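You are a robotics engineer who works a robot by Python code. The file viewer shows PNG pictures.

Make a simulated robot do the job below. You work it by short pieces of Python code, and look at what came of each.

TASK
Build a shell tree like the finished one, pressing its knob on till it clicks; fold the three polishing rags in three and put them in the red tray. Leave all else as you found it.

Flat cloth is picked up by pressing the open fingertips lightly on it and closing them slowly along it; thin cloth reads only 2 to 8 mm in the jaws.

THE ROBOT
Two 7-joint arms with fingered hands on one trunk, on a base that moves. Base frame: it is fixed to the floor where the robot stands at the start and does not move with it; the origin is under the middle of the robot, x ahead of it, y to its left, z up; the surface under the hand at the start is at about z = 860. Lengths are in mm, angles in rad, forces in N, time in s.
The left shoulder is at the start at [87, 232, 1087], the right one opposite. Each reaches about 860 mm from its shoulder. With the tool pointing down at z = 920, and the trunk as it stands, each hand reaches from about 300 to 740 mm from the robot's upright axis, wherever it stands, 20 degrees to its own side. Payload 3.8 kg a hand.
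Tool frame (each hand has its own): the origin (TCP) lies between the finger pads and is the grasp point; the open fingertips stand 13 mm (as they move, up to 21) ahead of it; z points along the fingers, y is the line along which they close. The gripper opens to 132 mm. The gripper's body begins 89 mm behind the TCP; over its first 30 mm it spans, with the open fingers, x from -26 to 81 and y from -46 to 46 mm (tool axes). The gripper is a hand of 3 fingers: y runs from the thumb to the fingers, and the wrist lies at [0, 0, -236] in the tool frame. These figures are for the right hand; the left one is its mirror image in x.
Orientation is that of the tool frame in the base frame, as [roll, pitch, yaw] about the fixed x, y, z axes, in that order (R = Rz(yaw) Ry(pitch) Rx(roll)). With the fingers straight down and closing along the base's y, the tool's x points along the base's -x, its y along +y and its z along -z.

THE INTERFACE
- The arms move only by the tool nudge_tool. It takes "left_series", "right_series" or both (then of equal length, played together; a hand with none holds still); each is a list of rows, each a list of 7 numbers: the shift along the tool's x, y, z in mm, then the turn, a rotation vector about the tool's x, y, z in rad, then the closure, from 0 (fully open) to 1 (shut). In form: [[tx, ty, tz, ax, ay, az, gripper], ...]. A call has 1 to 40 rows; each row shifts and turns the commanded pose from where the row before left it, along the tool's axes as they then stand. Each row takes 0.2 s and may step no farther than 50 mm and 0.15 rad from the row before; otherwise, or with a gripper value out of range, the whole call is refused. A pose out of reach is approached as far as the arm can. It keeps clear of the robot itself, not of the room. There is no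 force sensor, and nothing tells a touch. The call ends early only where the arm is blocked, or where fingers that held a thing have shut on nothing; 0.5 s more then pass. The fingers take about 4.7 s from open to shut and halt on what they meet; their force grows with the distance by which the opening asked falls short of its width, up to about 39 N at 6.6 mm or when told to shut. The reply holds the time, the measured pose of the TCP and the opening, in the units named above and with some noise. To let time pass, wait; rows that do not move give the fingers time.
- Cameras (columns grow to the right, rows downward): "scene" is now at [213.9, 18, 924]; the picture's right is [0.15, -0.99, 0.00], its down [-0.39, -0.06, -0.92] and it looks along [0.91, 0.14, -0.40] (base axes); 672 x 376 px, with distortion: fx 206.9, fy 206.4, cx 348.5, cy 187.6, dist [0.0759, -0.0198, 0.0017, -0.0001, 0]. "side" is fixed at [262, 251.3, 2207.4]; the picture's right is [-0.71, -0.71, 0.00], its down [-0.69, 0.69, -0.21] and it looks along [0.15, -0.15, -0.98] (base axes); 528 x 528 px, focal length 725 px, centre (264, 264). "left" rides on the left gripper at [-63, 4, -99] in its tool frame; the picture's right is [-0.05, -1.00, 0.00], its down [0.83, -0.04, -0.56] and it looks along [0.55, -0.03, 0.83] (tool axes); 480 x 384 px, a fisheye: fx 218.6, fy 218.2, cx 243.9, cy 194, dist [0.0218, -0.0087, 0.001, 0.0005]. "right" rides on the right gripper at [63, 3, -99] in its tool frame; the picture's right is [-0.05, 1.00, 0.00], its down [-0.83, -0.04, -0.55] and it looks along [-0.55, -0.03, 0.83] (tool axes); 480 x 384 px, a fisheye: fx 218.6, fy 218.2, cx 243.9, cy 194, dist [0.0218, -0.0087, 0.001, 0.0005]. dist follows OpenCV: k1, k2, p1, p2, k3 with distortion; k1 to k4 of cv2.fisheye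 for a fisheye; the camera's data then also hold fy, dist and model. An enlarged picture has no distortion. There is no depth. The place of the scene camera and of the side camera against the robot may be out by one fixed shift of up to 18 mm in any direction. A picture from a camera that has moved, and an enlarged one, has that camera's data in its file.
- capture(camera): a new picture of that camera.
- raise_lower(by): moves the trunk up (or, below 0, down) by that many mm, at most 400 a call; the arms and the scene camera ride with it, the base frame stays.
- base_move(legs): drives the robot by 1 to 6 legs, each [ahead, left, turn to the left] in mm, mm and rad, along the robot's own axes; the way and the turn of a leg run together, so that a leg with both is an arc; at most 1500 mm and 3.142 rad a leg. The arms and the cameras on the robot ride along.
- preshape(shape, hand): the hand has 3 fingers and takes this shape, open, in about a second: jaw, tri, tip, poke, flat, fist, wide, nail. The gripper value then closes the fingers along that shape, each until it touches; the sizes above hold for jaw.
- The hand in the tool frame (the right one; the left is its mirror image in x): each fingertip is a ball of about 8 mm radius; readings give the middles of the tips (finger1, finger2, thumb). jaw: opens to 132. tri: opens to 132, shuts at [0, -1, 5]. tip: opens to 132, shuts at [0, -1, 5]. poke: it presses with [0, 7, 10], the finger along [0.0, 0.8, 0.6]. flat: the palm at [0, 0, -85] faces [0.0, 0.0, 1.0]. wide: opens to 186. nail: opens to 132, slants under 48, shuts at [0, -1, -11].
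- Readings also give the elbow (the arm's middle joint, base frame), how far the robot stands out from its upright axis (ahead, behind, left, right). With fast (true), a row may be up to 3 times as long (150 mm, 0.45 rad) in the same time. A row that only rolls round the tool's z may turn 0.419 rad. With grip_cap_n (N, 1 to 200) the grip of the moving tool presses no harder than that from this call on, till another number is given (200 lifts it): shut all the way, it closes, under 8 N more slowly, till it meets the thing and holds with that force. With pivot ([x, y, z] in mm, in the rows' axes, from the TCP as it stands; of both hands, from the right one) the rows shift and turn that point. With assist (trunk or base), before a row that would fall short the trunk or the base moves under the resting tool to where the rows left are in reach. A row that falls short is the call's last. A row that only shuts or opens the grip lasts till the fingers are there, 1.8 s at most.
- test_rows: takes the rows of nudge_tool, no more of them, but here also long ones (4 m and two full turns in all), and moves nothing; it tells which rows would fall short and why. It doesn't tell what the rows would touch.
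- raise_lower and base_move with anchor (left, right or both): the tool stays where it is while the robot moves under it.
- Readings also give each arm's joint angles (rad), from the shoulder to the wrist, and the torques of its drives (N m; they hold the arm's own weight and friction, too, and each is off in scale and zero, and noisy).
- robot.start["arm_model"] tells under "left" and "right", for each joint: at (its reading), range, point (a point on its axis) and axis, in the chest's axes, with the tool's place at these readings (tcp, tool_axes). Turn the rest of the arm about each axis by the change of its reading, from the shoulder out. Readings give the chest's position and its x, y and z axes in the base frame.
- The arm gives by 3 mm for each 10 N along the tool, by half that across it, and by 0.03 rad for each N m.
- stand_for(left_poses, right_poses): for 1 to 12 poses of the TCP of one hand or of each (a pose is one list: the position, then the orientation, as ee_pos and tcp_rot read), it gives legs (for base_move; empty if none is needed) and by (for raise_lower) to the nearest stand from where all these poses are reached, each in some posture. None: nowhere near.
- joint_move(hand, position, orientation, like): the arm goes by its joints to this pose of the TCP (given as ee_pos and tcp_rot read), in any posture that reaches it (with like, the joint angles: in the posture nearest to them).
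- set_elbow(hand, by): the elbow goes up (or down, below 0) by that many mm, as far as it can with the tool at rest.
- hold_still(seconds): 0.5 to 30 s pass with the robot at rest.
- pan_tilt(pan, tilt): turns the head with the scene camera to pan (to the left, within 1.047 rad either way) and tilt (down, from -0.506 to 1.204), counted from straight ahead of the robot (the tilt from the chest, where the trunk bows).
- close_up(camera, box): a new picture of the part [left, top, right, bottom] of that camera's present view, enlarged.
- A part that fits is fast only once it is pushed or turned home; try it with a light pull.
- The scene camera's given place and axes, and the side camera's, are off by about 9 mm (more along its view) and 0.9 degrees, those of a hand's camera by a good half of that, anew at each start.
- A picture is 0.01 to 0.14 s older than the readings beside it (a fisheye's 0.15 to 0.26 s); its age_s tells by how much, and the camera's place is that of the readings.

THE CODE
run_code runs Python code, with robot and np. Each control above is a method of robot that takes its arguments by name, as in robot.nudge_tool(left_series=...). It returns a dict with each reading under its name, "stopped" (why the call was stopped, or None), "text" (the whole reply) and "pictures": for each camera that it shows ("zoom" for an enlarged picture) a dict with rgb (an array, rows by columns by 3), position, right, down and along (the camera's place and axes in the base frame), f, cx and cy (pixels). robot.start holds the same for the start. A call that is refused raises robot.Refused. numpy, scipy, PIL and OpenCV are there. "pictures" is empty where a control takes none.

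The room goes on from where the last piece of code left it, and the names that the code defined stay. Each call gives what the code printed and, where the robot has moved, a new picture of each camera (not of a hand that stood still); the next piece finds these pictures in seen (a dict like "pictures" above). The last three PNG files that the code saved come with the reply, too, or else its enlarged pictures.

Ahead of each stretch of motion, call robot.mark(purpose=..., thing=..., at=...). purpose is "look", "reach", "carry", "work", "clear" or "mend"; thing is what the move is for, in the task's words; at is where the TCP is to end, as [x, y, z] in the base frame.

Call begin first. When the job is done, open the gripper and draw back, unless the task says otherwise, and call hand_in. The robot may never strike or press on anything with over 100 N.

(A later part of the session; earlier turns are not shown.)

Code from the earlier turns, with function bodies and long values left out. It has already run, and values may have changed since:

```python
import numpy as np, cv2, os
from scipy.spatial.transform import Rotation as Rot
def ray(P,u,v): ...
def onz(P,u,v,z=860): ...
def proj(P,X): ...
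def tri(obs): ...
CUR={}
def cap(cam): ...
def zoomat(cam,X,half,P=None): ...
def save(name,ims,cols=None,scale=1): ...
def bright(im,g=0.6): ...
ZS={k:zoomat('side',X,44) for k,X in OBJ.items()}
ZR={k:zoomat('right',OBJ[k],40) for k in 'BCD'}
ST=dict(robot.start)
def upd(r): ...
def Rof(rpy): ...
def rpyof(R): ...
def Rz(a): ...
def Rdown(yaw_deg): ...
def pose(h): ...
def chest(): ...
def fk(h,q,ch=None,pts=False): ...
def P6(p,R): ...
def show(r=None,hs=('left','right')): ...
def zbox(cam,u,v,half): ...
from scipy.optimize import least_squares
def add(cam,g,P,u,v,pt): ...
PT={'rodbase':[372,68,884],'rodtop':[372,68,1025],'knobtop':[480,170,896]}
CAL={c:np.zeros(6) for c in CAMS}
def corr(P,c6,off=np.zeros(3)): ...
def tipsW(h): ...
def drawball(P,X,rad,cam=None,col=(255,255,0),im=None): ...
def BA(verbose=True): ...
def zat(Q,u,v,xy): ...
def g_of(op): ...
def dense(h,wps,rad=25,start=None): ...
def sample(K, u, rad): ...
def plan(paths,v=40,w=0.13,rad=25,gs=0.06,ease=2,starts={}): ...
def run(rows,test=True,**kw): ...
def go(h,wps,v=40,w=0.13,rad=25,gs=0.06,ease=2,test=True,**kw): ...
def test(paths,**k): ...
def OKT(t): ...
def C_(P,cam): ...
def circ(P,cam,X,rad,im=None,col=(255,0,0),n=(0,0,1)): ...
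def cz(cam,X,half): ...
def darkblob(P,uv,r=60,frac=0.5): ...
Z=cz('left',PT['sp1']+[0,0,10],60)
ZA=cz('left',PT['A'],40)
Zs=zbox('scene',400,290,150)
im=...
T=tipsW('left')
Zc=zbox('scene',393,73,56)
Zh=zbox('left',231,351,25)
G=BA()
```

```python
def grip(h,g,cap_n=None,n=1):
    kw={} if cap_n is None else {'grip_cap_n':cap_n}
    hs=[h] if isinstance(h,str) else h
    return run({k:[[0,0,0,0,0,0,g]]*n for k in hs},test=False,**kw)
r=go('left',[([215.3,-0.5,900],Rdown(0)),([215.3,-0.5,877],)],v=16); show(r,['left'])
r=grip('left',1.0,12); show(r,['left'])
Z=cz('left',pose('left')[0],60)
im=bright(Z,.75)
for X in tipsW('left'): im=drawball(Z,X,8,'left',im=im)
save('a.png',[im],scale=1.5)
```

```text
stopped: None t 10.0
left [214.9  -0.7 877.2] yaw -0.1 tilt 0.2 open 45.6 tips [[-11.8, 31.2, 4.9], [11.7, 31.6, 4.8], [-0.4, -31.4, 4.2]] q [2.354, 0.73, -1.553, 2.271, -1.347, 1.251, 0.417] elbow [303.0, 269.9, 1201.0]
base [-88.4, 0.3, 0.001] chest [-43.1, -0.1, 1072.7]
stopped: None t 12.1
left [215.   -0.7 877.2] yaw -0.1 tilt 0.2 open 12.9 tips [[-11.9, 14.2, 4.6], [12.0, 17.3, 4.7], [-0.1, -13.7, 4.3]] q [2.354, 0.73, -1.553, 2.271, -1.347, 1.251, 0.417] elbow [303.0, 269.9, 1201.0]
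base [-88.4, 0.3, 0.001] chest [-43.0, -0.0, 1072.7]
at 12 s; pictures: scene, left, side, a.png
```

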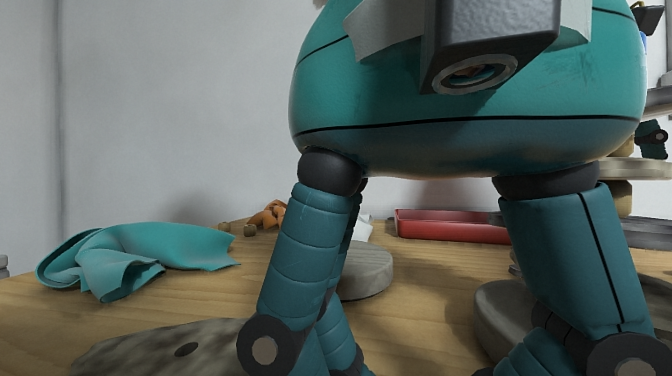

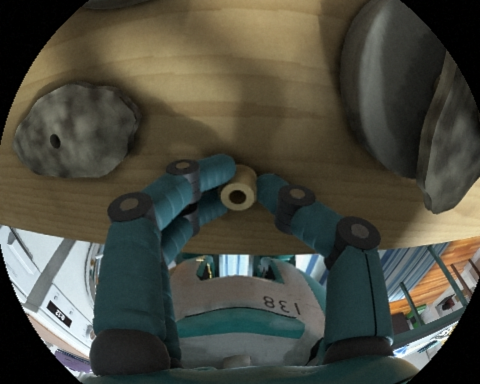

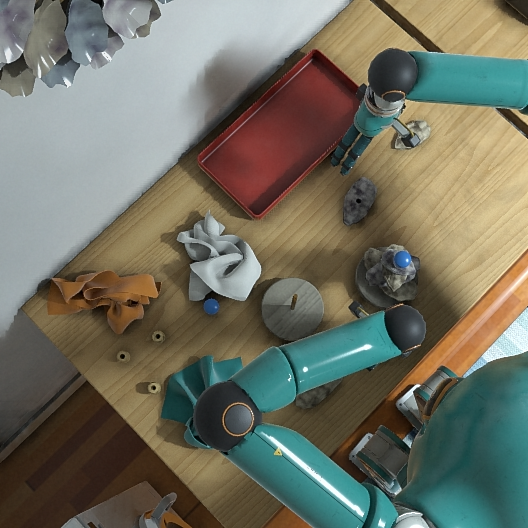

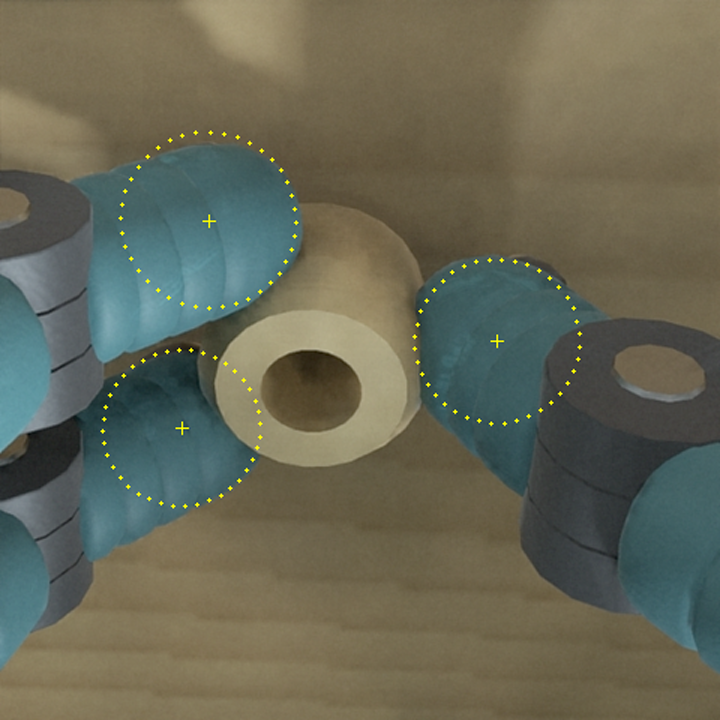

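```python
Zin=Z; pin=pose('left')
robot.mark(purpose='carry', thing='first spacer onto the rod', at=[373,63,950])
r=go('left',[([216,0,935],),([300,36,1072],),([372.5,62,1075],)],rad=45); show(r,['left'])
def look2(h,half=45):
    p,R=pose(h)
    Zh=cz(h,p+R@np.array([0,0,22]),half)
    Zs=cz('scene',(p+PT['rodtop'])/2+[0,0,-3],56)
    return Zh,Zs
Zh,Zs=look2('left')
save('a.png',[circ(Zh,'left',PT['rodtop'],2.4)],scale=2); save('b.png',[circ(Zs,'scene',PT['rodtop'],2.4)],scale=2)
```

```text
stopped: None t 14.5
left [ 373.6   63.1 1073.8] yaw 0.0 tilt 0.2 open 12.2 tips [[-11.9, 14.2, 4.6], [12.0, 17.3, 4.7], [0.5, -11.6, 3.6]] q [2.477, 0.963, -1.375, 1.649, -1.054, 1.737, -0.293] elbow [266.0, 335.2, 1246.1]
base [-88.4, 0.3, 0.001] chest [-43.0, -0.1, 1072.5]
at 15 s; pictures: scene, left, side, a.png, b.png
```

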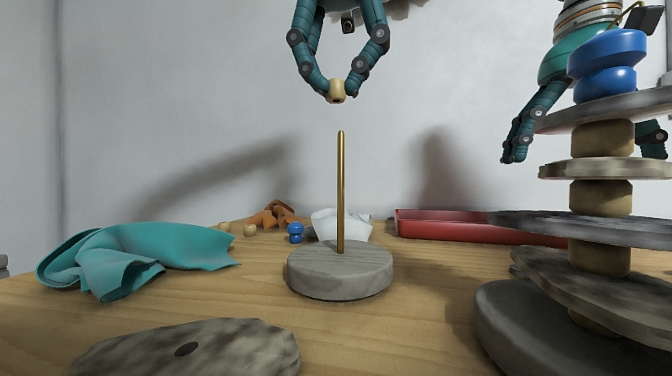

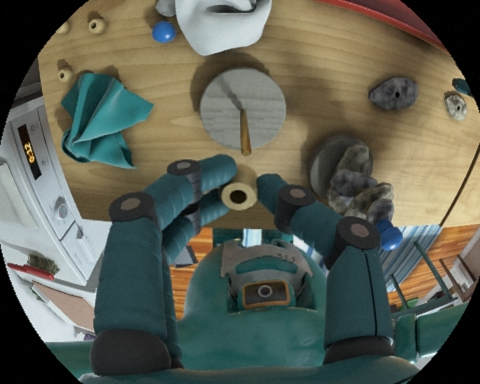

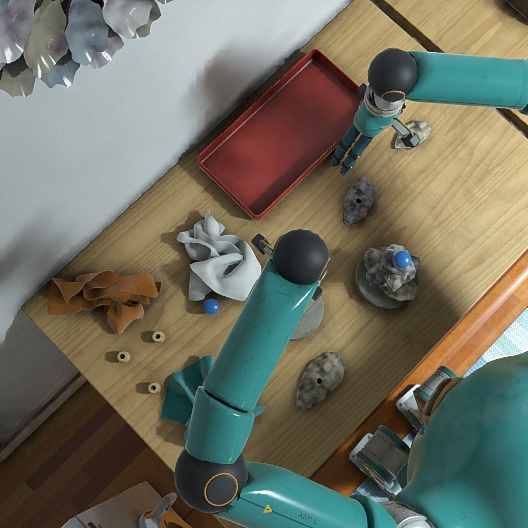

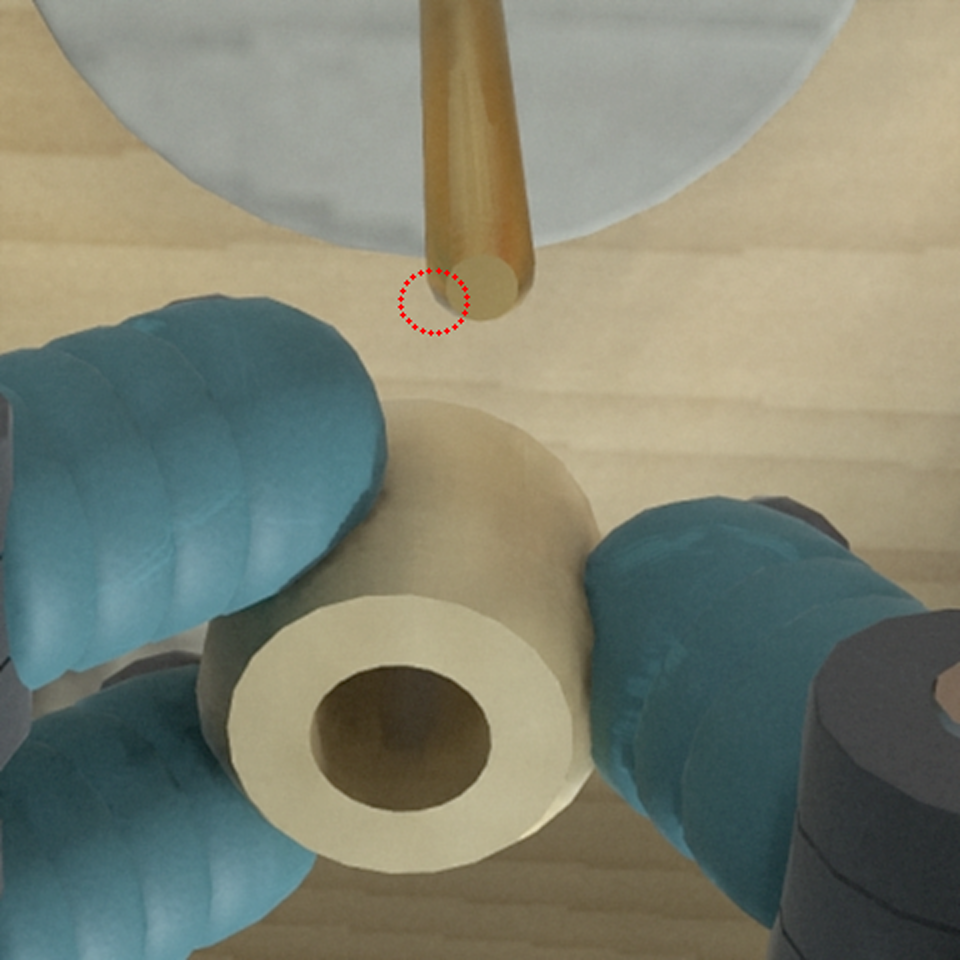

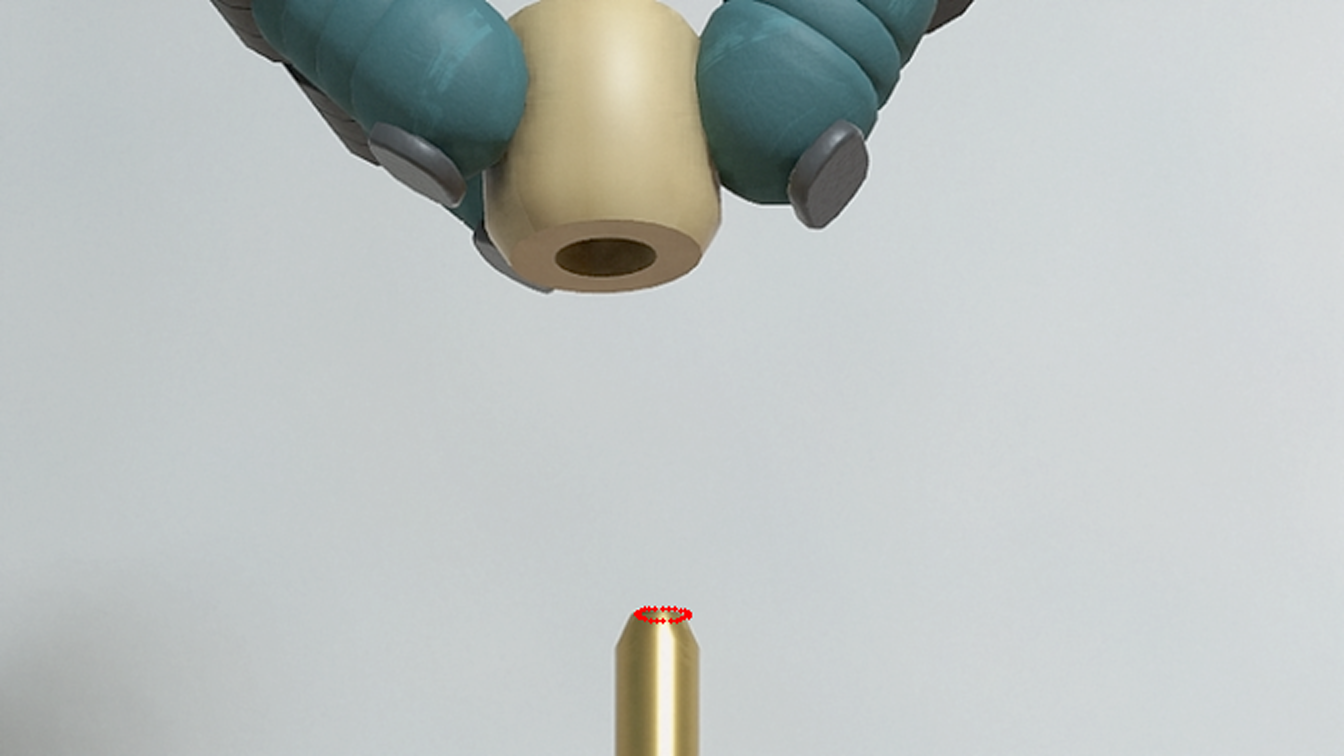

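```python
from scipy.ndimage import map_coordinates
def edgepts(P,c,a,b,ang=0,span=0.18,sign=0,n=48,arc=(0,360)):
    im=cv2.GaussianBlur(P['rgb'].astype(np.float32),(0,0),0.8); out=[]
    ca,sa=np.cos(np.radians(ang)),np.sin(np.radians(ang))
    for t in np.radians(np.linspace(arc[0],arc[1],n,endpoint=False)):
        e=np.array([a*np.cos(t),b*np.sin(t)]); nn=np.array([np.cos(t)/a,np.sin(t)/b]); nn/=np.linalg.norm(nn)
        M=np.array([[ca,-sa],[sa,ca]]); e=M@e+c; nn=M@nn
        L=max(3.,span*min(a,b)); s=np.arange(-L,L+.01,.25); xy=e[None]+s[:,None]*nn[None]
        pr=np.stack([map_coordinates(im[...,k],[xy[:,1]-.5,xy[:,0]-.5],order=1,mode='nearest') for k in range(3)],1)
        g=np.gradient(pr,axis=0); m=np.linalg.norm(g,axis=1) if sign==0 else sign*g.sum(1)
        k=int(np.argmax(m))
        if 0<k<len(s)-1: out.append(xy[k])
    out=np.array(out,np.float32)
    for _ in range(2):
        (cx,cy),(A,B),th=cv2.fitEllipse(out); th=np.radians(th); d=out-[cx,cy]
        x=d@[np.cos(th),np.sin(th)]/(A/2); y=d@[-np.sin(th),np.cos(th)]/(B/2); e=np.abs(np.hypot(x,y)-1)
        out=out[e<=max(2.5*np.median(e),0.01)]
    return out
def ell(pts):
    (cx,cy),(A,B),th=cv2.fitEllipse(np.array(pts,np.float32)); return np.array([cx,cy]),A/2,B/2,th
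def circres(Q,pts,c,n,r):
    pts=np.asarray(pts,float); R=np.array([Q['right'],Q['down'],Q['along']])
    d=np.c_[(pts[:,0]-Q['cx'])/Q['f'],(pts[:,1]-Q['cy'])/Q.get('fy',Q['f']),np.ones(len(pts))]@R
    d/=np.linalg.norm(d,axis=1)[:,None]
    o=Q['position']; t=((c-o)@n)/(d@n); X=o+d*t[:,None]; v=X-c; rr=np.linalg.norm(v,axis=1)
    tang=np.cross(n,v/rr[:,None]); m=np.cross(tang,d); m/=np.linalg.norm(m,axis=1)[:,None]
    return (rr-r)*np.abs(np.sum(m*v/rr[:,None],1))
def nvec(a): v=np.array([a[0],a[1],1.]); return v/np.linalg.norm(v)
def fitpiece(h,Zh,Zs,top,bot,rod_h,rod_s,H,c0,rs,rsig=0.3,tilt_sig=0.2):
    # top/bot: lists of (edge points, index into radii rs)
    def res(x):
        c,a,off,Hh,r=x[:3],x[3:5],x[5:8],x[8],x[9:]
        n=nvec(a); Qh=corr(Zh,CAL[h],off); Qs=corr(Zs,CAL['scene']); out=[]
        for pts,i in top: out+=list(circres(Qh,pts,c+n*Hh,n,r[i])/0.05/np.sqrt(len(pts)/8))
        for pts,i in bot: out+=list(circres(Qs,pts,c,n,r[i])/0.08/np.sqrt(len(pts)/8))
        if rod_h is not None:
            o,d=ray(Qh,*rod_h); e=(rt-o)-d*((rt-o)@d); out+=list(e/0.1)
        out+=list(off/3)+[(Hh-H)/0.4]+list((r-np.array(rs))/rsig)+list(a/tilt_sig)
        return np.array(out)
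    o,d=ray(corr(Zs,CAL['scene']),*rod_s); rt=o+d*((PT['rodtop']-o)@d)
    s=least_squares(res,np.r_[c0,0,0,0,0,0,H,rs]); x=s.x
    print('bottom centre',x[:3].round(2).tolist(),'axis tilt deg (x,y)',np.degrees(x[3:5]),'hand off',x[5:8],'H',round(x[8],2),'radii',x[9:].round(2).tolist(),'cost',round(s.cost,1))
    print('rod top',rt.round(2).tolist(),'rod - piece',(rt-x[:3]).round(2).tolist())
    return x,rt
e1=edgepts(Zh,np.array([400.5,738])/2,45,36.5,sign=1); e2=edgepts(Zh,np.array([400,734])/2,86,69.5,span=0.06)
e3=edgepts(Zs,np.array([606,257])/2,25,9.5,sign=1); e4=edgepts(Zs,np.array([606,256])/2,47.5,18.5,span=0.15)
er=edgepts(Zh,np.array([481,288])/2,17.5,16.5)
for e in(e1,e2,e3,e4,er): print(len(e),ell(e))
x,rt=fitpiece('left',Zh,Zs,[(e1,0),(e2,1)],[(e3,0),(e4,1)],ell(er)[0],(657/2,612/2),19.3,[373,68,1058],[4.6,8.7])
```

```text
45 (array([200.2, 369.3]), 36.47300720214844, 45.294437408447266, 94.61420440673828)
45 (array([200.3, 367. ]), 69.4505844116211, 86.2613296508789, 94.79273223876953)
36 (array([302.9, 128.7]), 9.958990097045898, 25.208322525024414, 88.0424575805664)
32 (array([302.5, 128.1]), 18.47146987915039, 48.356414794921875, 88.53834533691406)
38 (array([241.1, 144.1]), 16.81940269470215, 18.161157608032227, 84.06914520263672)
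bottom centre [370.65, 70.2, 1055.65] axis tilt deg (x,y) [-1.1  2.4] hand off [-2.6  3.8 -2.9] H 19.25 radii [4.64, 8.82] cost 7.1
rod top [373.23, 65.87, 1024.03] rod - piece [2.58, -4.33, -31.62]
at 15 s; pictures: none, as the robot has not moved
```

```python
OBS_rod=rt.copy()
def aligned(h,x,rt,gap,tiltfrac=0.6):
    p,R=pose(h); c=x[:3]-x[5:8]; tgt=rt-x[5:8]+[0,0,gap]
    n=nvec(x[3:5]); dR=Rot.from_rotvec(np.cross(n,[0,0,1])*tiltfrac).as_matrix()
    return tgt+dR@(p-c), dR@R
p,R=aligned('left',x,rt,4); print(p)
r=go('left',[(p+[0,0,10],R),(p,)],v=12,rad=5); show(r,['left'])
Zh2,Zs2=look2('left')
Zb=cz('left',[373,66,930],25)
save('a.png',[circ(Zh2,'left',rt-x[5:8],2.4),circ(Zb,'left',PT['rodbase']-x[5:8],4)],scale=1.5); save('b.png',[circ(Zs2,'scene',rt,2.4)],scale=2)
```

```text
[ 376.4   58.4 1046.1]
stopped: None t 16.0
left [ 376.1   58.  1046.2] yaw -0.0 tilt 1.6 open 12.6 tips [[-11.9, 14.2, 4.6], [12.6, 15.4, 4.5], [0.0, -12.4, 3.9]] q [2.45, 0.937, -1.417, 1.669, -1.077, 1.695, -0.283] elbow [272.0, 327.9, 1238.9]
base [-88.4, 0.3, 0.001] chest [-43.1, -0.0, 1073.5]
at 16 s; pictures: scene, left, side, a.png, b.png
```

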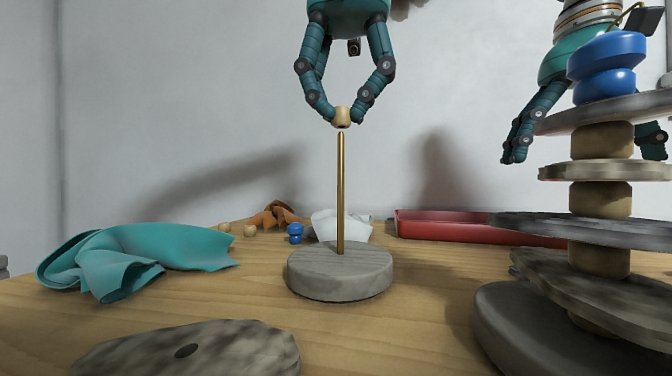

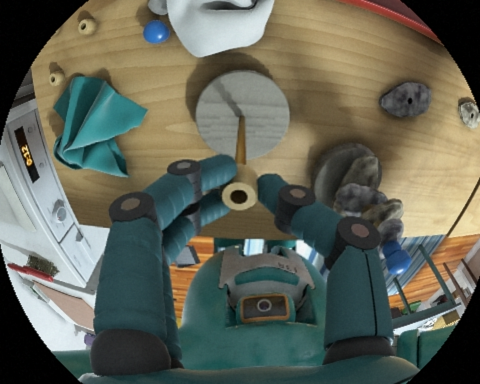

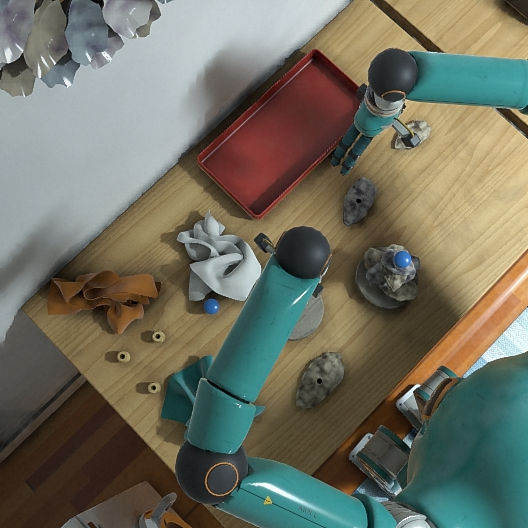

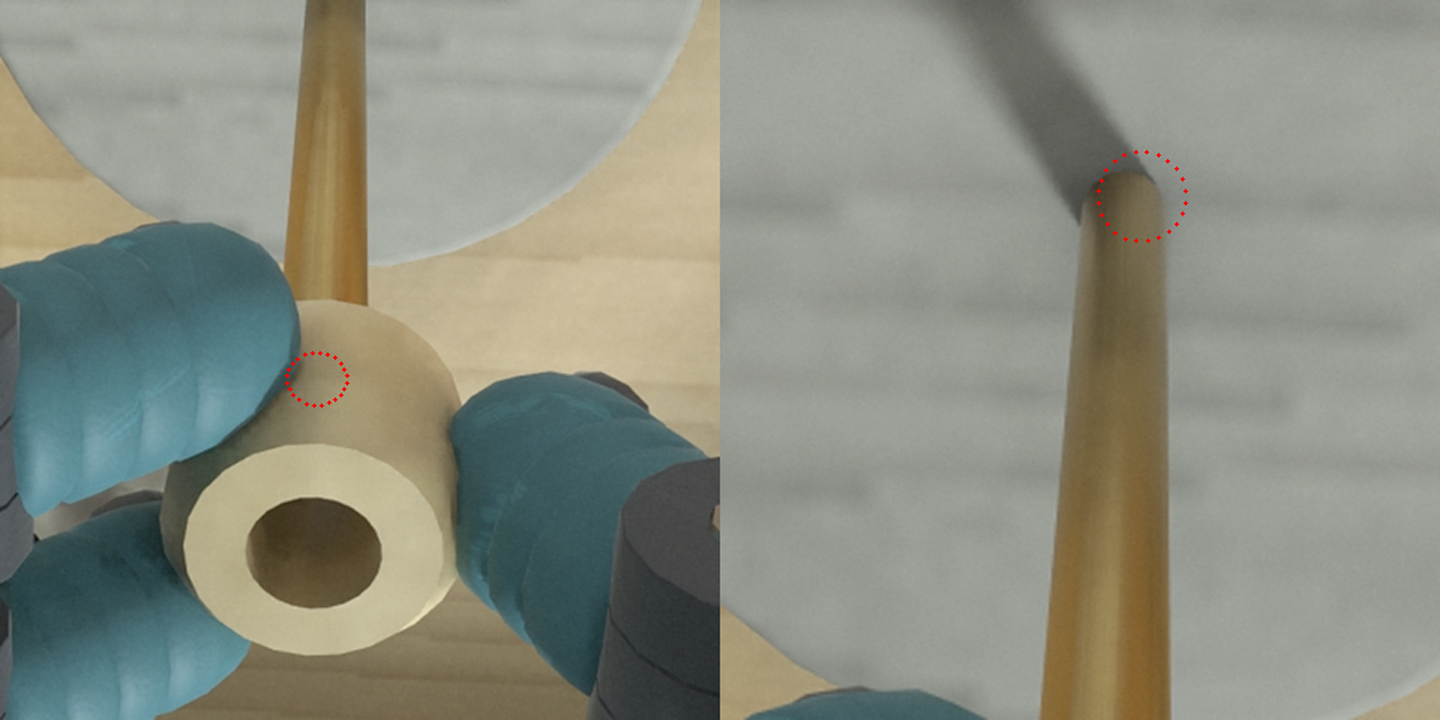

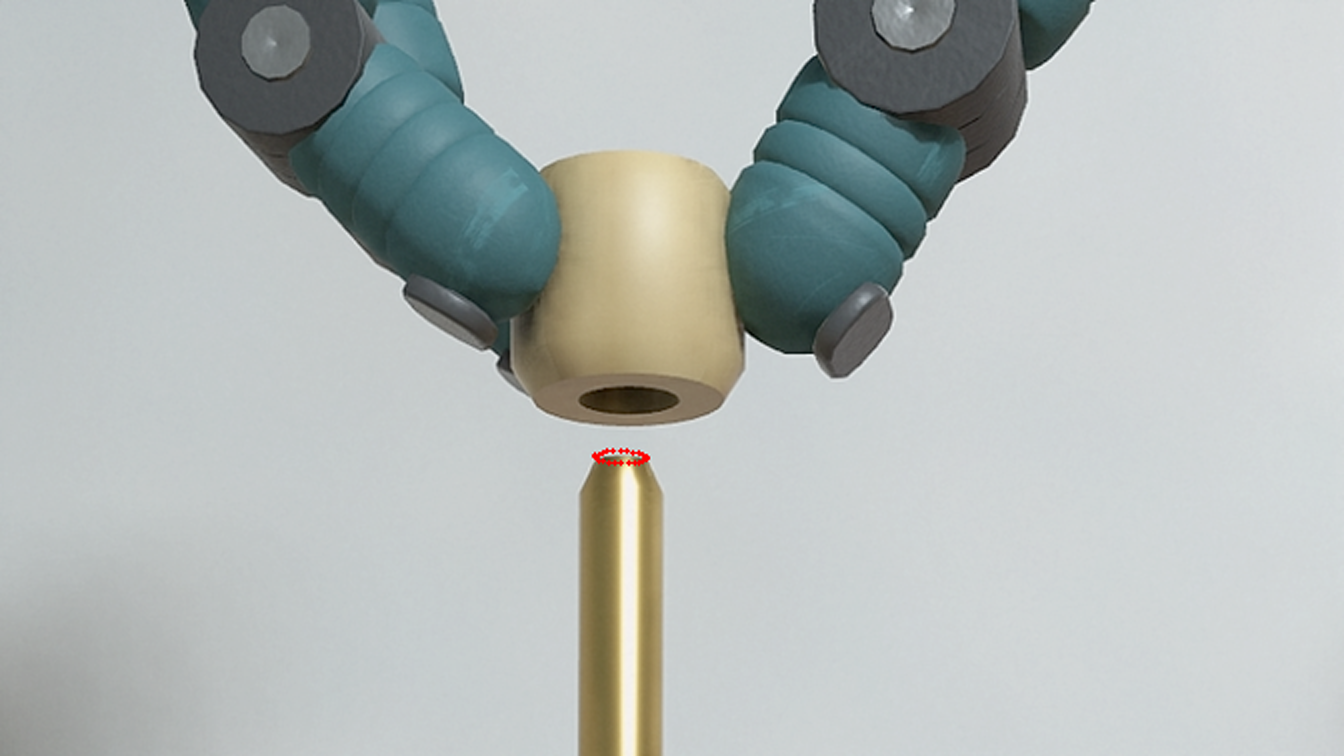

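```python
p0,R0=pose('left'); p0=p0+[0.1,0.6,0]
r=go('left',[(p0+[0,0,-3],R0),(p0+[0,0,-28],)],v=6,rad=2); show(r,['left'])
Zh3,Zs3=look2('left')
save('a.png',[Zh3,Zs3])
```

```text
stopped: None t 17.8
left [ 376.5   58.7 1018. ] yaw -0.0 tilt 1.5 open 12.6 tips [[-11.9, 14.5, 4.1], [12.6, 15.4, 4.5], [0.0, -12.4, 3.9]] q [2.403, 0.942, -1.429, 1.721, -1.115, 1.646, -0.262] elbow [277.0, 332.8, 1226.9]
base [-88.4, 0.3, 0.001] chest [-43.1, -0.0, 1073.5]
at 18 s; pictures: scene, left, side, a.png
```

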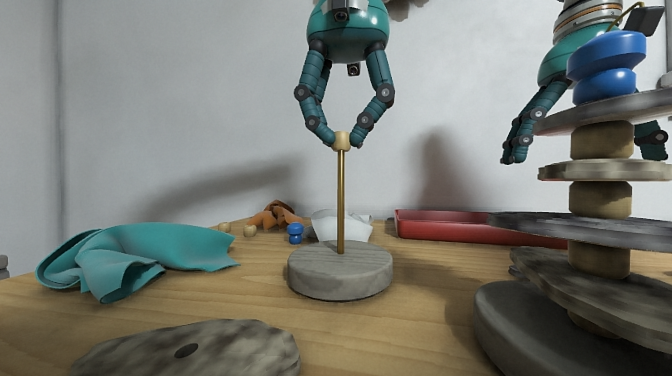

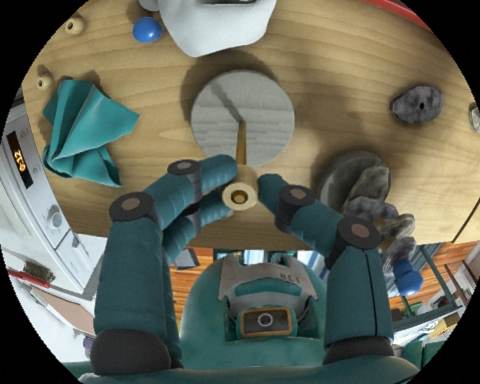

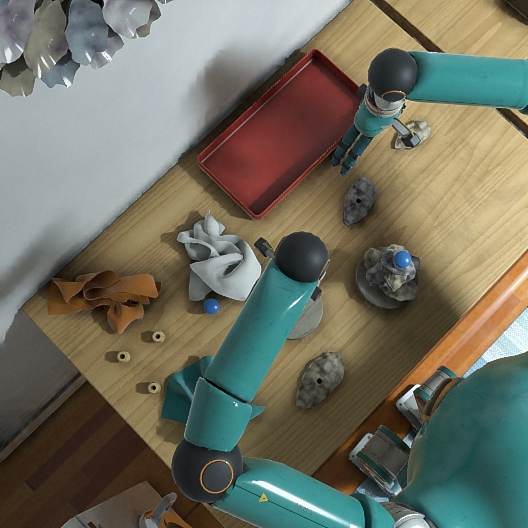

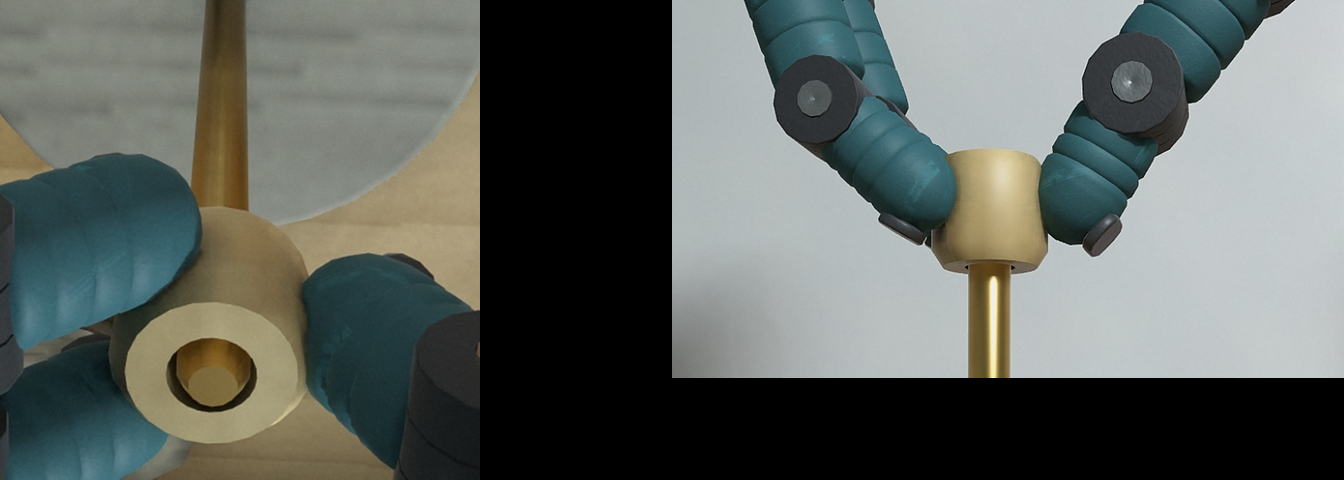

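```python
r=go('left',[([p0[0],p0[1],948],R0)],v=18); show(r,['left'])
robot.mark(purpose='clear', thing='first spacer on the rod', at=[p0[0],p0[1],948])
r=grip('left',g_of(48)); show(r,['left'])
OUT={'A':[(858,90),(912,97),(920,133),(938,167),(932,243),(921,267),(770,413),(745,422),(693,430),(647,412),(648,360),(670,305),(692,220),(745,146),(778,124),(820,110)],
'B':[(290,648),(325,660),(357,685),(372,712),(368,755),(357,795),(330,835),(312,870),(262,918),(230,928),(203,938),(175,915),(173,880),(168,845),(178,770),(195,740),(212,708),(250,670)],
'C':[(820,706),(862,714),(878,738),(898,752),(895,785),(860,825),(820,852),(785,873),(740,880),(688,876),(686,845),(700,810),(725,765),(760,735),(795,717)]}
off={'A':(528,0),'B':(0,528),'C':(528,528)}
POLY={k:np.array([onz(C_(ZS[k],'side'),u-off[k][0],v-off[k][1],870)[:2] for u,v in OUT[k]]) for k in OUT}
POLY['D']=np.array([onz(corr(ZR['D'],CAL['right'],G['r0']),u-960,v,870)[:2] for u,v in [(1150,262),(1155,240),(1195,210),(1228,198),(1270,203),(1300,210),(1325,222),(1333,245),(1330,280),(1300,305),(1248,329),(1205,318),(1160,288)]])
def contacts(poly,c,yaw):
    R=Rdown(yaw); ex,ey=R[:2,0],R[:2,1]
    pts=np.concatenate([np.linspace(a,b,40,endpoint=False) for a,b in zip(poly,np.roll(poly,-1,0))])-c
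    X,Y=pts@ex,pts@ey; out=[]
    for x0,s in[(12,1),(-12,1),(0,-1)]:
        m=np.abs(X-x0)<7.9; yy=s*Y[m]+np.sqrt(64-(X[m]-x0)**2); k=np.argmax(yy)
        out.append((s*yy[k],np.degrees(np.arcsin((X[m][k]-x0)/8))))
    return out
for k,yaws in [('A',range(80,108,4)),('B',range(92,120,4)),('C',range(72,100,4)),('D',range(76,108,4))]:
    for y in yaws: print(k,y,np.array(contacts(POLY[k],PT[k][:2],y)).round(1).tolist())
```

```text
stopped: None t 19.3
left [376.4  58.9 948.5] yaw -0.1 tilt 1.5 open 12.6 tips [[-11.9, 14.5, 4.1], [12.6, 15.4, 4.5], [0.0, -12.4, 3.9]] q [2.304, 0.939, -1.484, 1.817, -1.218, 1.522, -0.218] elbow [289.0, 338.1, 1197.0]
base [-88.4, 0.3, 0.001] chest [-42.9, 0.2, 1072.6]
stopped: None t 20.6
left [376.5  58.9 948.7] yaw -0.1 tilt 1.5 open 46.2 tips [[-12.4, 31.3, 6.1], [12.1, 31.7, 4.5], [0.0, -32.7, 4.5]] q [2.304, 0.939, -1.484, 1.815, -1.216, 1.522, -0.22] elbow [289.0, 338.1, 1197.0]
base [-88.4, 0.3, 0.001] chest [-42.9, 0.3, 1072.7]
A 80 [[34.6, -10.6], [38.0, -7.0], [-41.3, 17.1]]
A 84 [[35.2, -1.5], [36.9, 0.8], [-40.5, 14.6]]
A 88 [[35.9, -3.9], [36.0, -2.1], [-39.8, 11.4]]
A 92 [[36.8, 4.6], [35.2, 6.8], [-39.4, 7.7]]
A 96 [[37.9, 12.5], [34.6, 4.6], [-39.2, 3.6]]
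A 100 [[39.2, 8.3], [34.2, 13.8], [-39.1, -0.6]]
A 104 [[40.8, 14.3], [33.9, 11.6], [-39.3, -4.8]]
B 92 [[31.9, -9.1], [36.0, 3.1], [-35.9, 14.9]]
B 96 [[32.5, -4.1], [35.4, 5.4], [-35.3, 9.8]]
B 100 [[33.2, -2.1], [34.9, 7.9], [-35.0, 5.0]]
B 104 [[34.1, 2.3], [34.2, -3.1], [-34.9, 2.0]]
B 108 [[35.1, 6.2], [33.3, 0.5], [-34.9, -3.2]]
B 112 [[36.3, 3.7], [32.5, 4.4], [-35.1, -6.1]]
B 116 [[37.1, -3.2], [32.0, 8.6], [-35.3, -0.7]]
C 72 [[27.0, -8.5], [29.5, -4.5], [-31.2, 13.3]]
C 76 [[27.6, -3.6], [28.6, -0.3], [-30.8, 11.0]]
C 80 [[28.4, 1.1], [27.8, 4.4], [-30.4, 5.5]]
C 84 [[29.3, 5.3], [27.1, 6.9], [-30.3, 2.5]]
C 88 [[30.1, -5.6], [26.6, 12.0], [-30.3, -0.5]]
C 92 [[30.8, -0.5], [26.2, 14.7], [-30.4, -6.3]]
C 96 [[31.7, 1.1], [25.9, 19.8], [-30.7, -9.0]]
D 76 [[23.5, -27.9], [29.2, 2.7], [-30.7, 35.1]]
D 80 [[23.5, -23.9], [28.4, -0.3], [-29.4, 28.5]]
D 84 [[23.7, -19.5], [27.6, 2.8], [-28.3, 24.6]]
D 88 [[23.8, -26.1], [27.0, 8.4], [-27.5, 19.7]]
D 92 [[23.9, -25.0], [26.5, 11.9], [-26.8, 17.9]]
D 96 [[24.0, -20.0], [26.1, 15.5], [-26.3, 15.6]]
D 100 [[24.3, -14.9], [25.8, 19.0], [-25.9, 8.7]]
D 104 [[24.7, -13.1], [25.7, 24.4], [-25.7, 5.5]]
at 21 s; pictures: scene, left, side
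```

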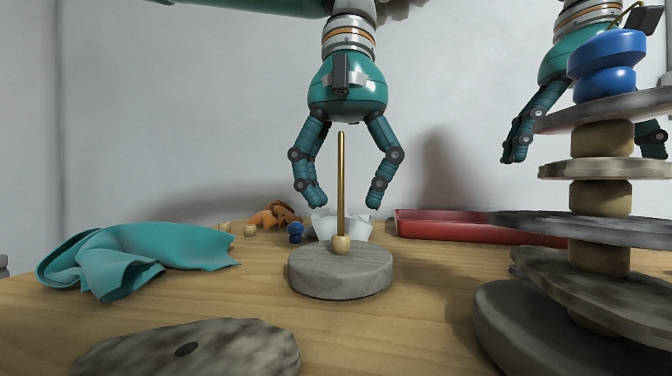

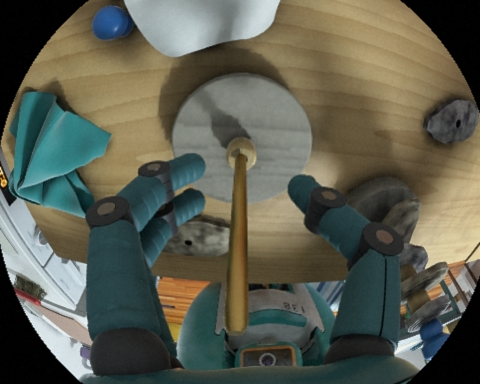

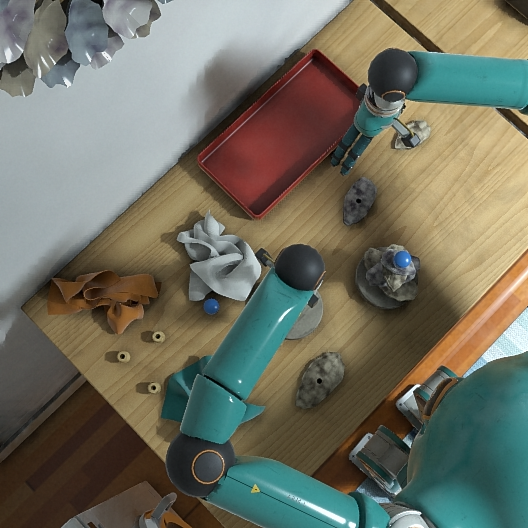

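```python
robot.mark(purpose='reach', thing='largest shell', at=[248,122,877])
r=go('left',[([372,59,980],None,g_of(58)),([305,62,990],Rdown(0),g_of(70)),([255,112,960],Rdown(70),g_of(90)),([248,122,920],Rdown(91),g_of(90))],w=0.145); show(r,['left'])
def holefit(h,Z,uv,a,b,z):
    e=edgepts(Z,np.array(uv,float),a,b,sign=1,span=0.3); c=ell(e); X=onz(C_(Z,h),*c[0],z); return X,c
def projpoly(Z,h,poly,z,im=None):
    im=bright(Z,.75) if im is None else im
    for q in poly:
        uv=proj(C_(Z,h),[q[0],q[1],z])
        if np.all(np.abs(uv)<5000): cv2.circle(im,(int(uv[0]),int(uv[1])),2,(0,255,0),-1)
    return im
Z=cz('left',PT['A'],100)
im=projpoly(Z,'left',POLY['A'],870,circ(Z,'left',PT['A'],5))
for X in tipsW('left'): im=drawball(Z,X,8,'left',im=im)
save('a.png',[im],scale=2); print(proj(C_(Z,'left'),PT['A']))
```

```text
stopped: None t 24.3
left [247.  122.2 920.2] yaw 91.2 tilt 0.2 open 88.7 tips [[-12.3, 52.7, 6.2], [12.3, 51.9, 4.1], [-0.4, -53.4, 4.6]] q [2.475, 1.222, -1.677, 2.412, -1.208, 1.276, 1.628] elbow [230.0, 409.9, 1234.1]
base [-88.4, 0.3, 0.001] chest [-42.9, 0.3, 1072.9]
[239.  267.5]
at 24 s; pictures: scene, left, side, a.png
```

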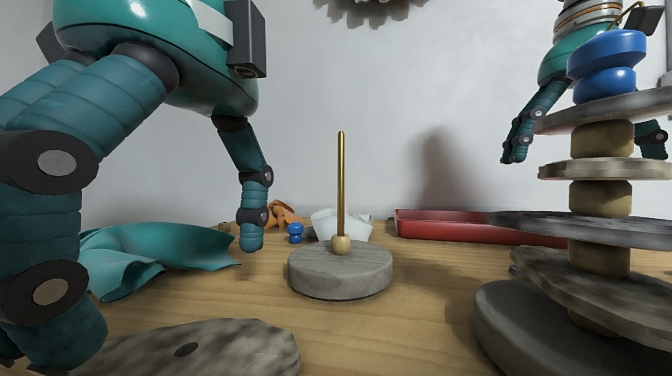

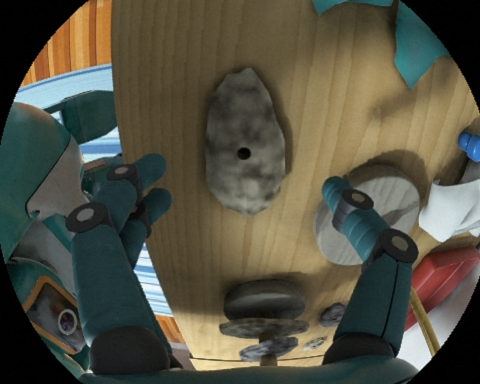

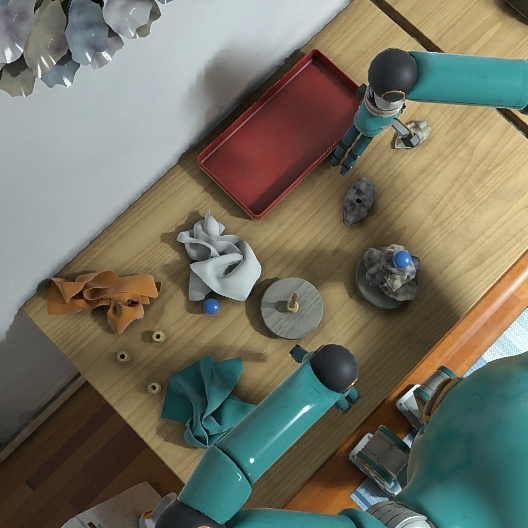

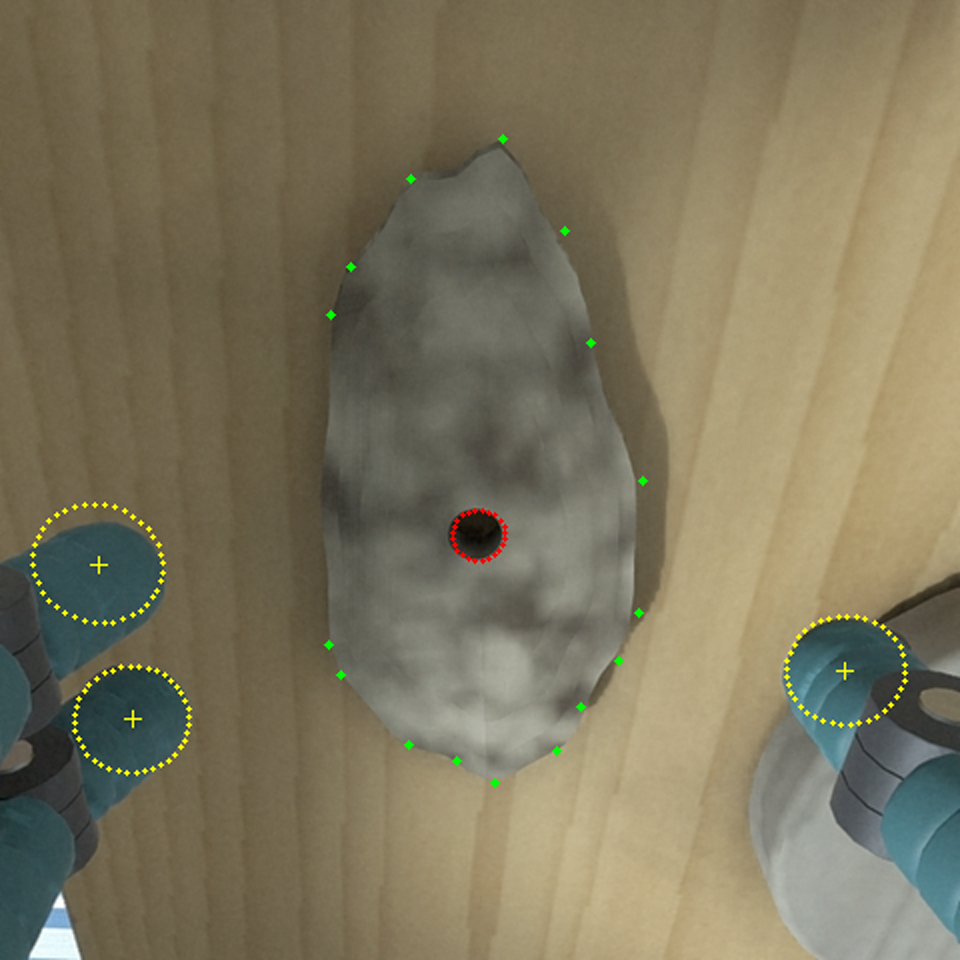

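```python
r=go('left',[([248.3,123.5,895],Rdown(91),g_of(80)),([248.3,123.5,876],)],v=16); show(r,['left'])
r=grip('left',1.0,14); show(r,['left'])
Z=cz('left',pose('left')[0],110)
im=bright(Z,.75)
for X in tipsW('left'): im=drawball(Z,X,8,'left',im=im)
save('a.png',[im],scale=2)
```

```text
stopped: None t 25.8
left [248.5 123.8 875.7] yaw 91.0 tilt 0.3 open 79.6 tips [[-12.3, 48.5, 4.5], [12.6, 47.1, 5.4], [-0.2, -49.2, 4.7]] q [2.402, 1.18, -1.758, 2.438, -1.356, 1.197, 1.681] elbow [245.9, 403.1, 1216.0]
base [-88.4, 0.3, 0.001] chest [-42.8, 0.3, 1072.4]
stopped: None t 27.7
left [247.7 123.6 878.7] yaw 91.0 tilt 0.2 open 47.9 tips [[-11.7, 30.8, 5.5], [12.3, 30.5, 3.8], [-0.3, -30.6, 2.9]] q [2.407, 1.183, -1.754, 2.438, -1.349, 1.199, 1.681] elbow [245.1, 403.0, 1217.9]
base [-88.4, 0.3, 0.001] chest [-43.4, 0.2, 1072.5]
at 28 s; pictures: scene, left, side, a.png
```

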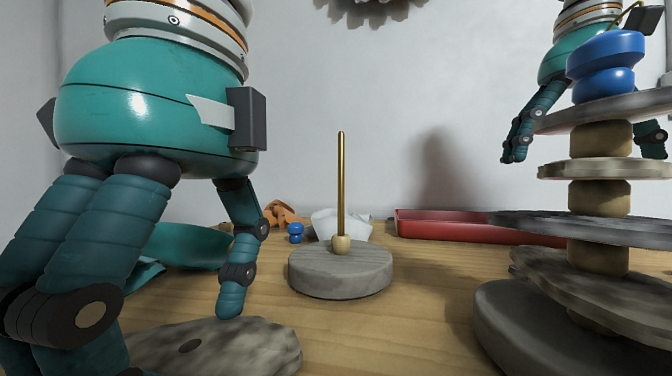

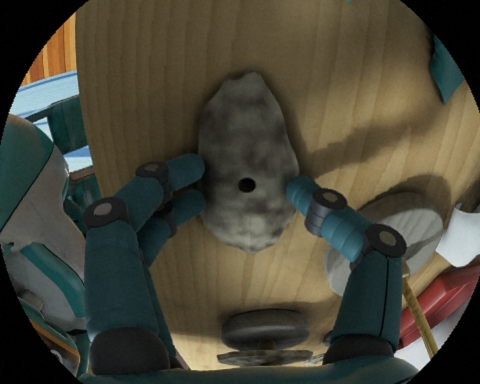

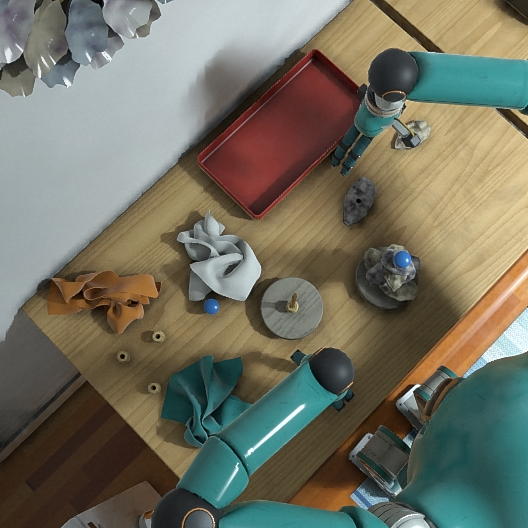

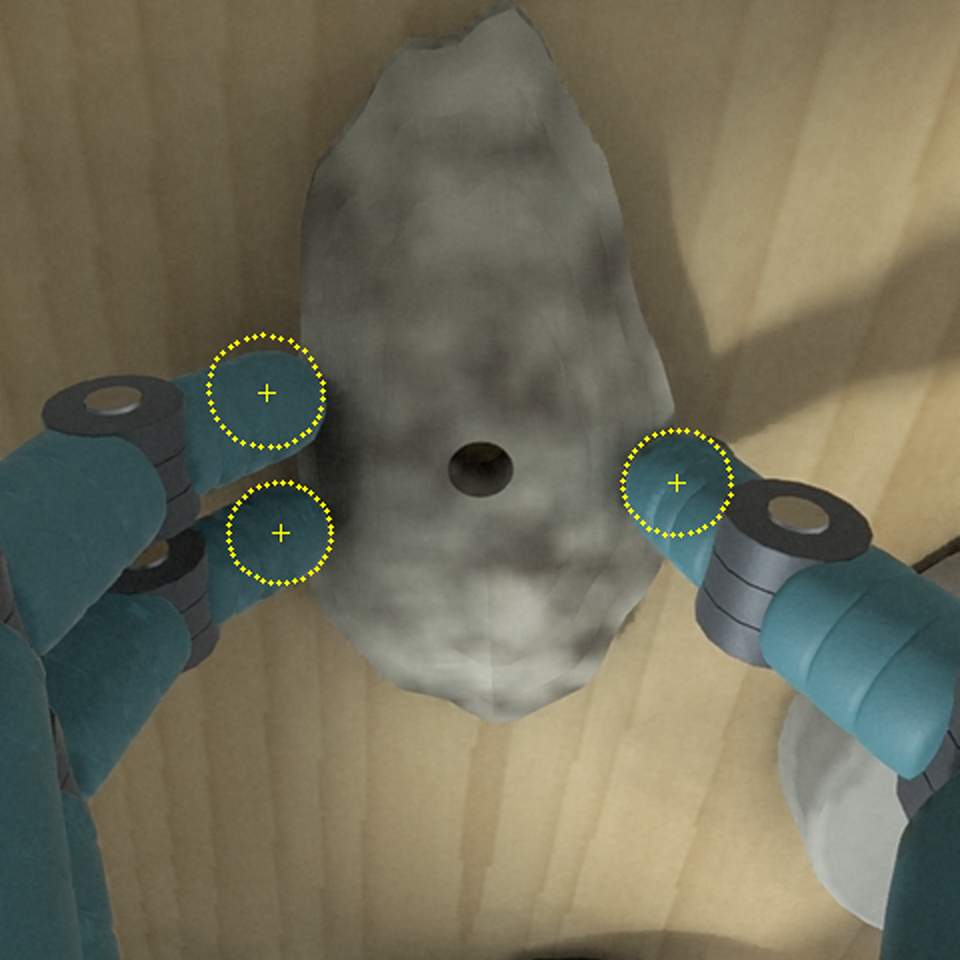

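```python
Zg=Z
cap('scene'); Zs=zbox('scene',215,320,80)
im=bright(Zs)
for X in tipsW('left'): im=drawball(Zs,X,8,'scene',im=im)
save('a.png',[im],scale=2)
from glob import glob
for z in [862,865,868,871,874]:
    a=onz(C_(Zg,'left'),513/2,6/2,z); b=onz(C_(Zg,'left'),500/2,722/2,z); c=onz(C_(Zg,'left'),481/2,469/2,z)
    print(z,a,b,np.linalg.norm(a-b),c)
print(POLY['A'][9],POLY['A'][1],np.linalg.norm(POLY['A'][9]-POLY['A'][1]))
```

```text
862 [248.4 183.8 862. ] [258.4  52.9 862. ] 131.30723323432318 [249.5 116.6 862. ]
865 [248.2 183.9 865. ] [258.   56.4 865. ] 127.88640065612982 [249.3 118.4 865. ]
868 [248.1 183.9 868. ] [257.5  59.8 868. ] 124.46556807793648 [249.1 120.3 868. ]
871 [247.9 184.  871. ] [257.1  63.3 871. ] 121.04473549974314 [248.9 122.1 871. ]
874 [247.7 184.1 874. ] [256.6  66.8 874. ] 117.62390292154981 [248.6 123.9 874. ]
[246.5 184.9] [255.5  60.7] 124.53944105508441
at 28 s; pictures: a.png
```

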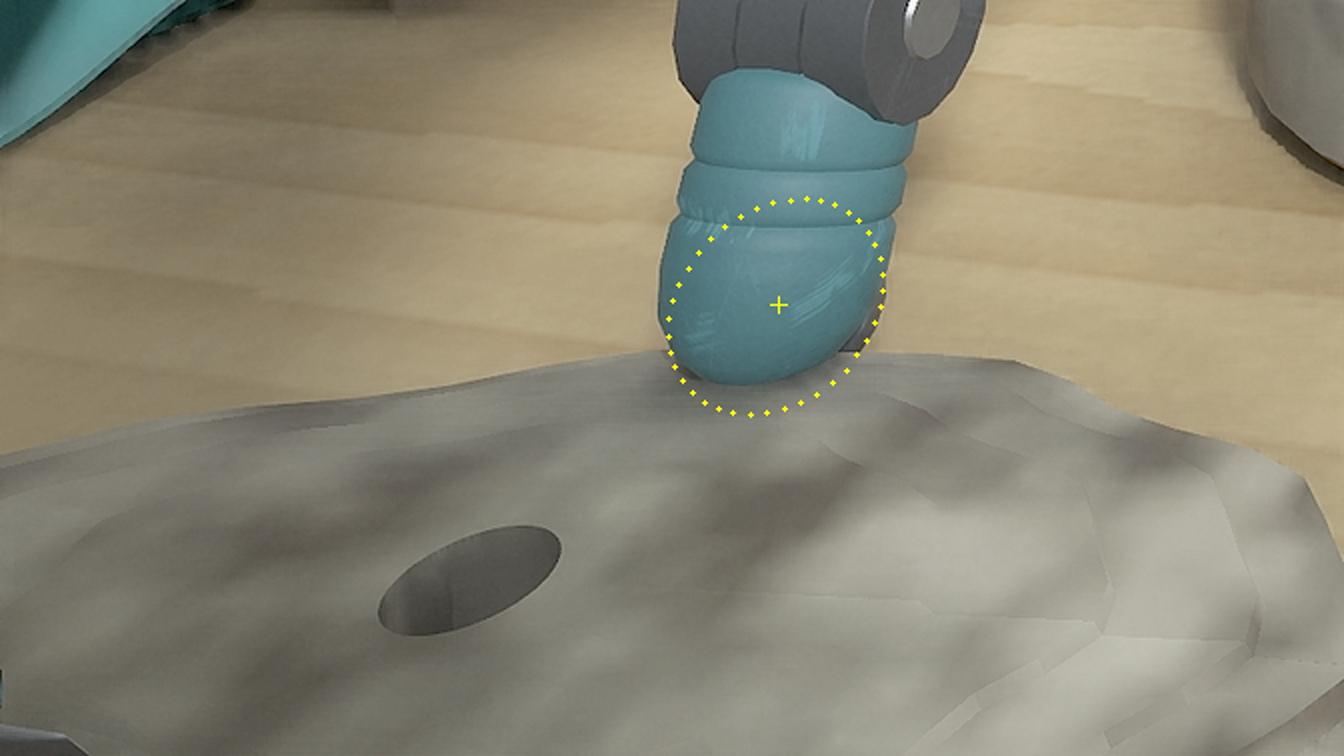

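```python
robot.mark(purpose='mend', thing='largest shell: grip it lower', at=[249.5,122,871])
p,R=pose('left')
r=go('left',[([248.5,123,879],Rdown(91),g_of(80))],gs=0.3,ease=0); 
r=grip('left',g_of(80)); show(r,['left'])
r=go('left',[([249.5,122,870.5],Rdown(91))],v=5); show(r,['left'])
cap('scene'); Zs=zbox('scene',230,310,80)
im=bright(Zs)
for X in tipsW('left'): im=drawball(Zs,X,8,'scene',im=im)
save('a.png',[im],scale=2); print(ST['left_joint torques'])
```

```text
stopped: None t 29.2
left [249.7 122.8 876.2] yaw 91.0 tilt 0.3 open 82.3 tips [[-11.6, 49.1, 5.0], [12.0, 48.2, 5.1], [-0.1, -50.4, 4.3]] q [2.4, 1.185, -1.756, 2.436, -1.36, 1.19, 1.677] elbow [245.0, 404.1, 1216.1]
base [-88.4, 0.3, 0.001] chest [-42.8, 0.3, 1072.4]
stopped: None t 30.3
left [249.8 122.4 873.4] yaw 91.0 tilt 0.2 open 80.6 tips [[-12.6, 47.9, 5.3], [12.0, 48.2, 5.1], [-0.1, -50.4, 4.3]] q [2.391, 1.175, -1.758, 2.429, -1.361, 1.194, 1.677] elbow [246.9, 402.0, 1214.0]
base [-88.4, 0.3, 0.001] chest [-43.2, 0.3, 1072.5]
[10.35, 0.85, 2.75, -0.63, -0.02, -0.33, -0.03]
at 30 s; pictures: scene, left, side, a.png
```

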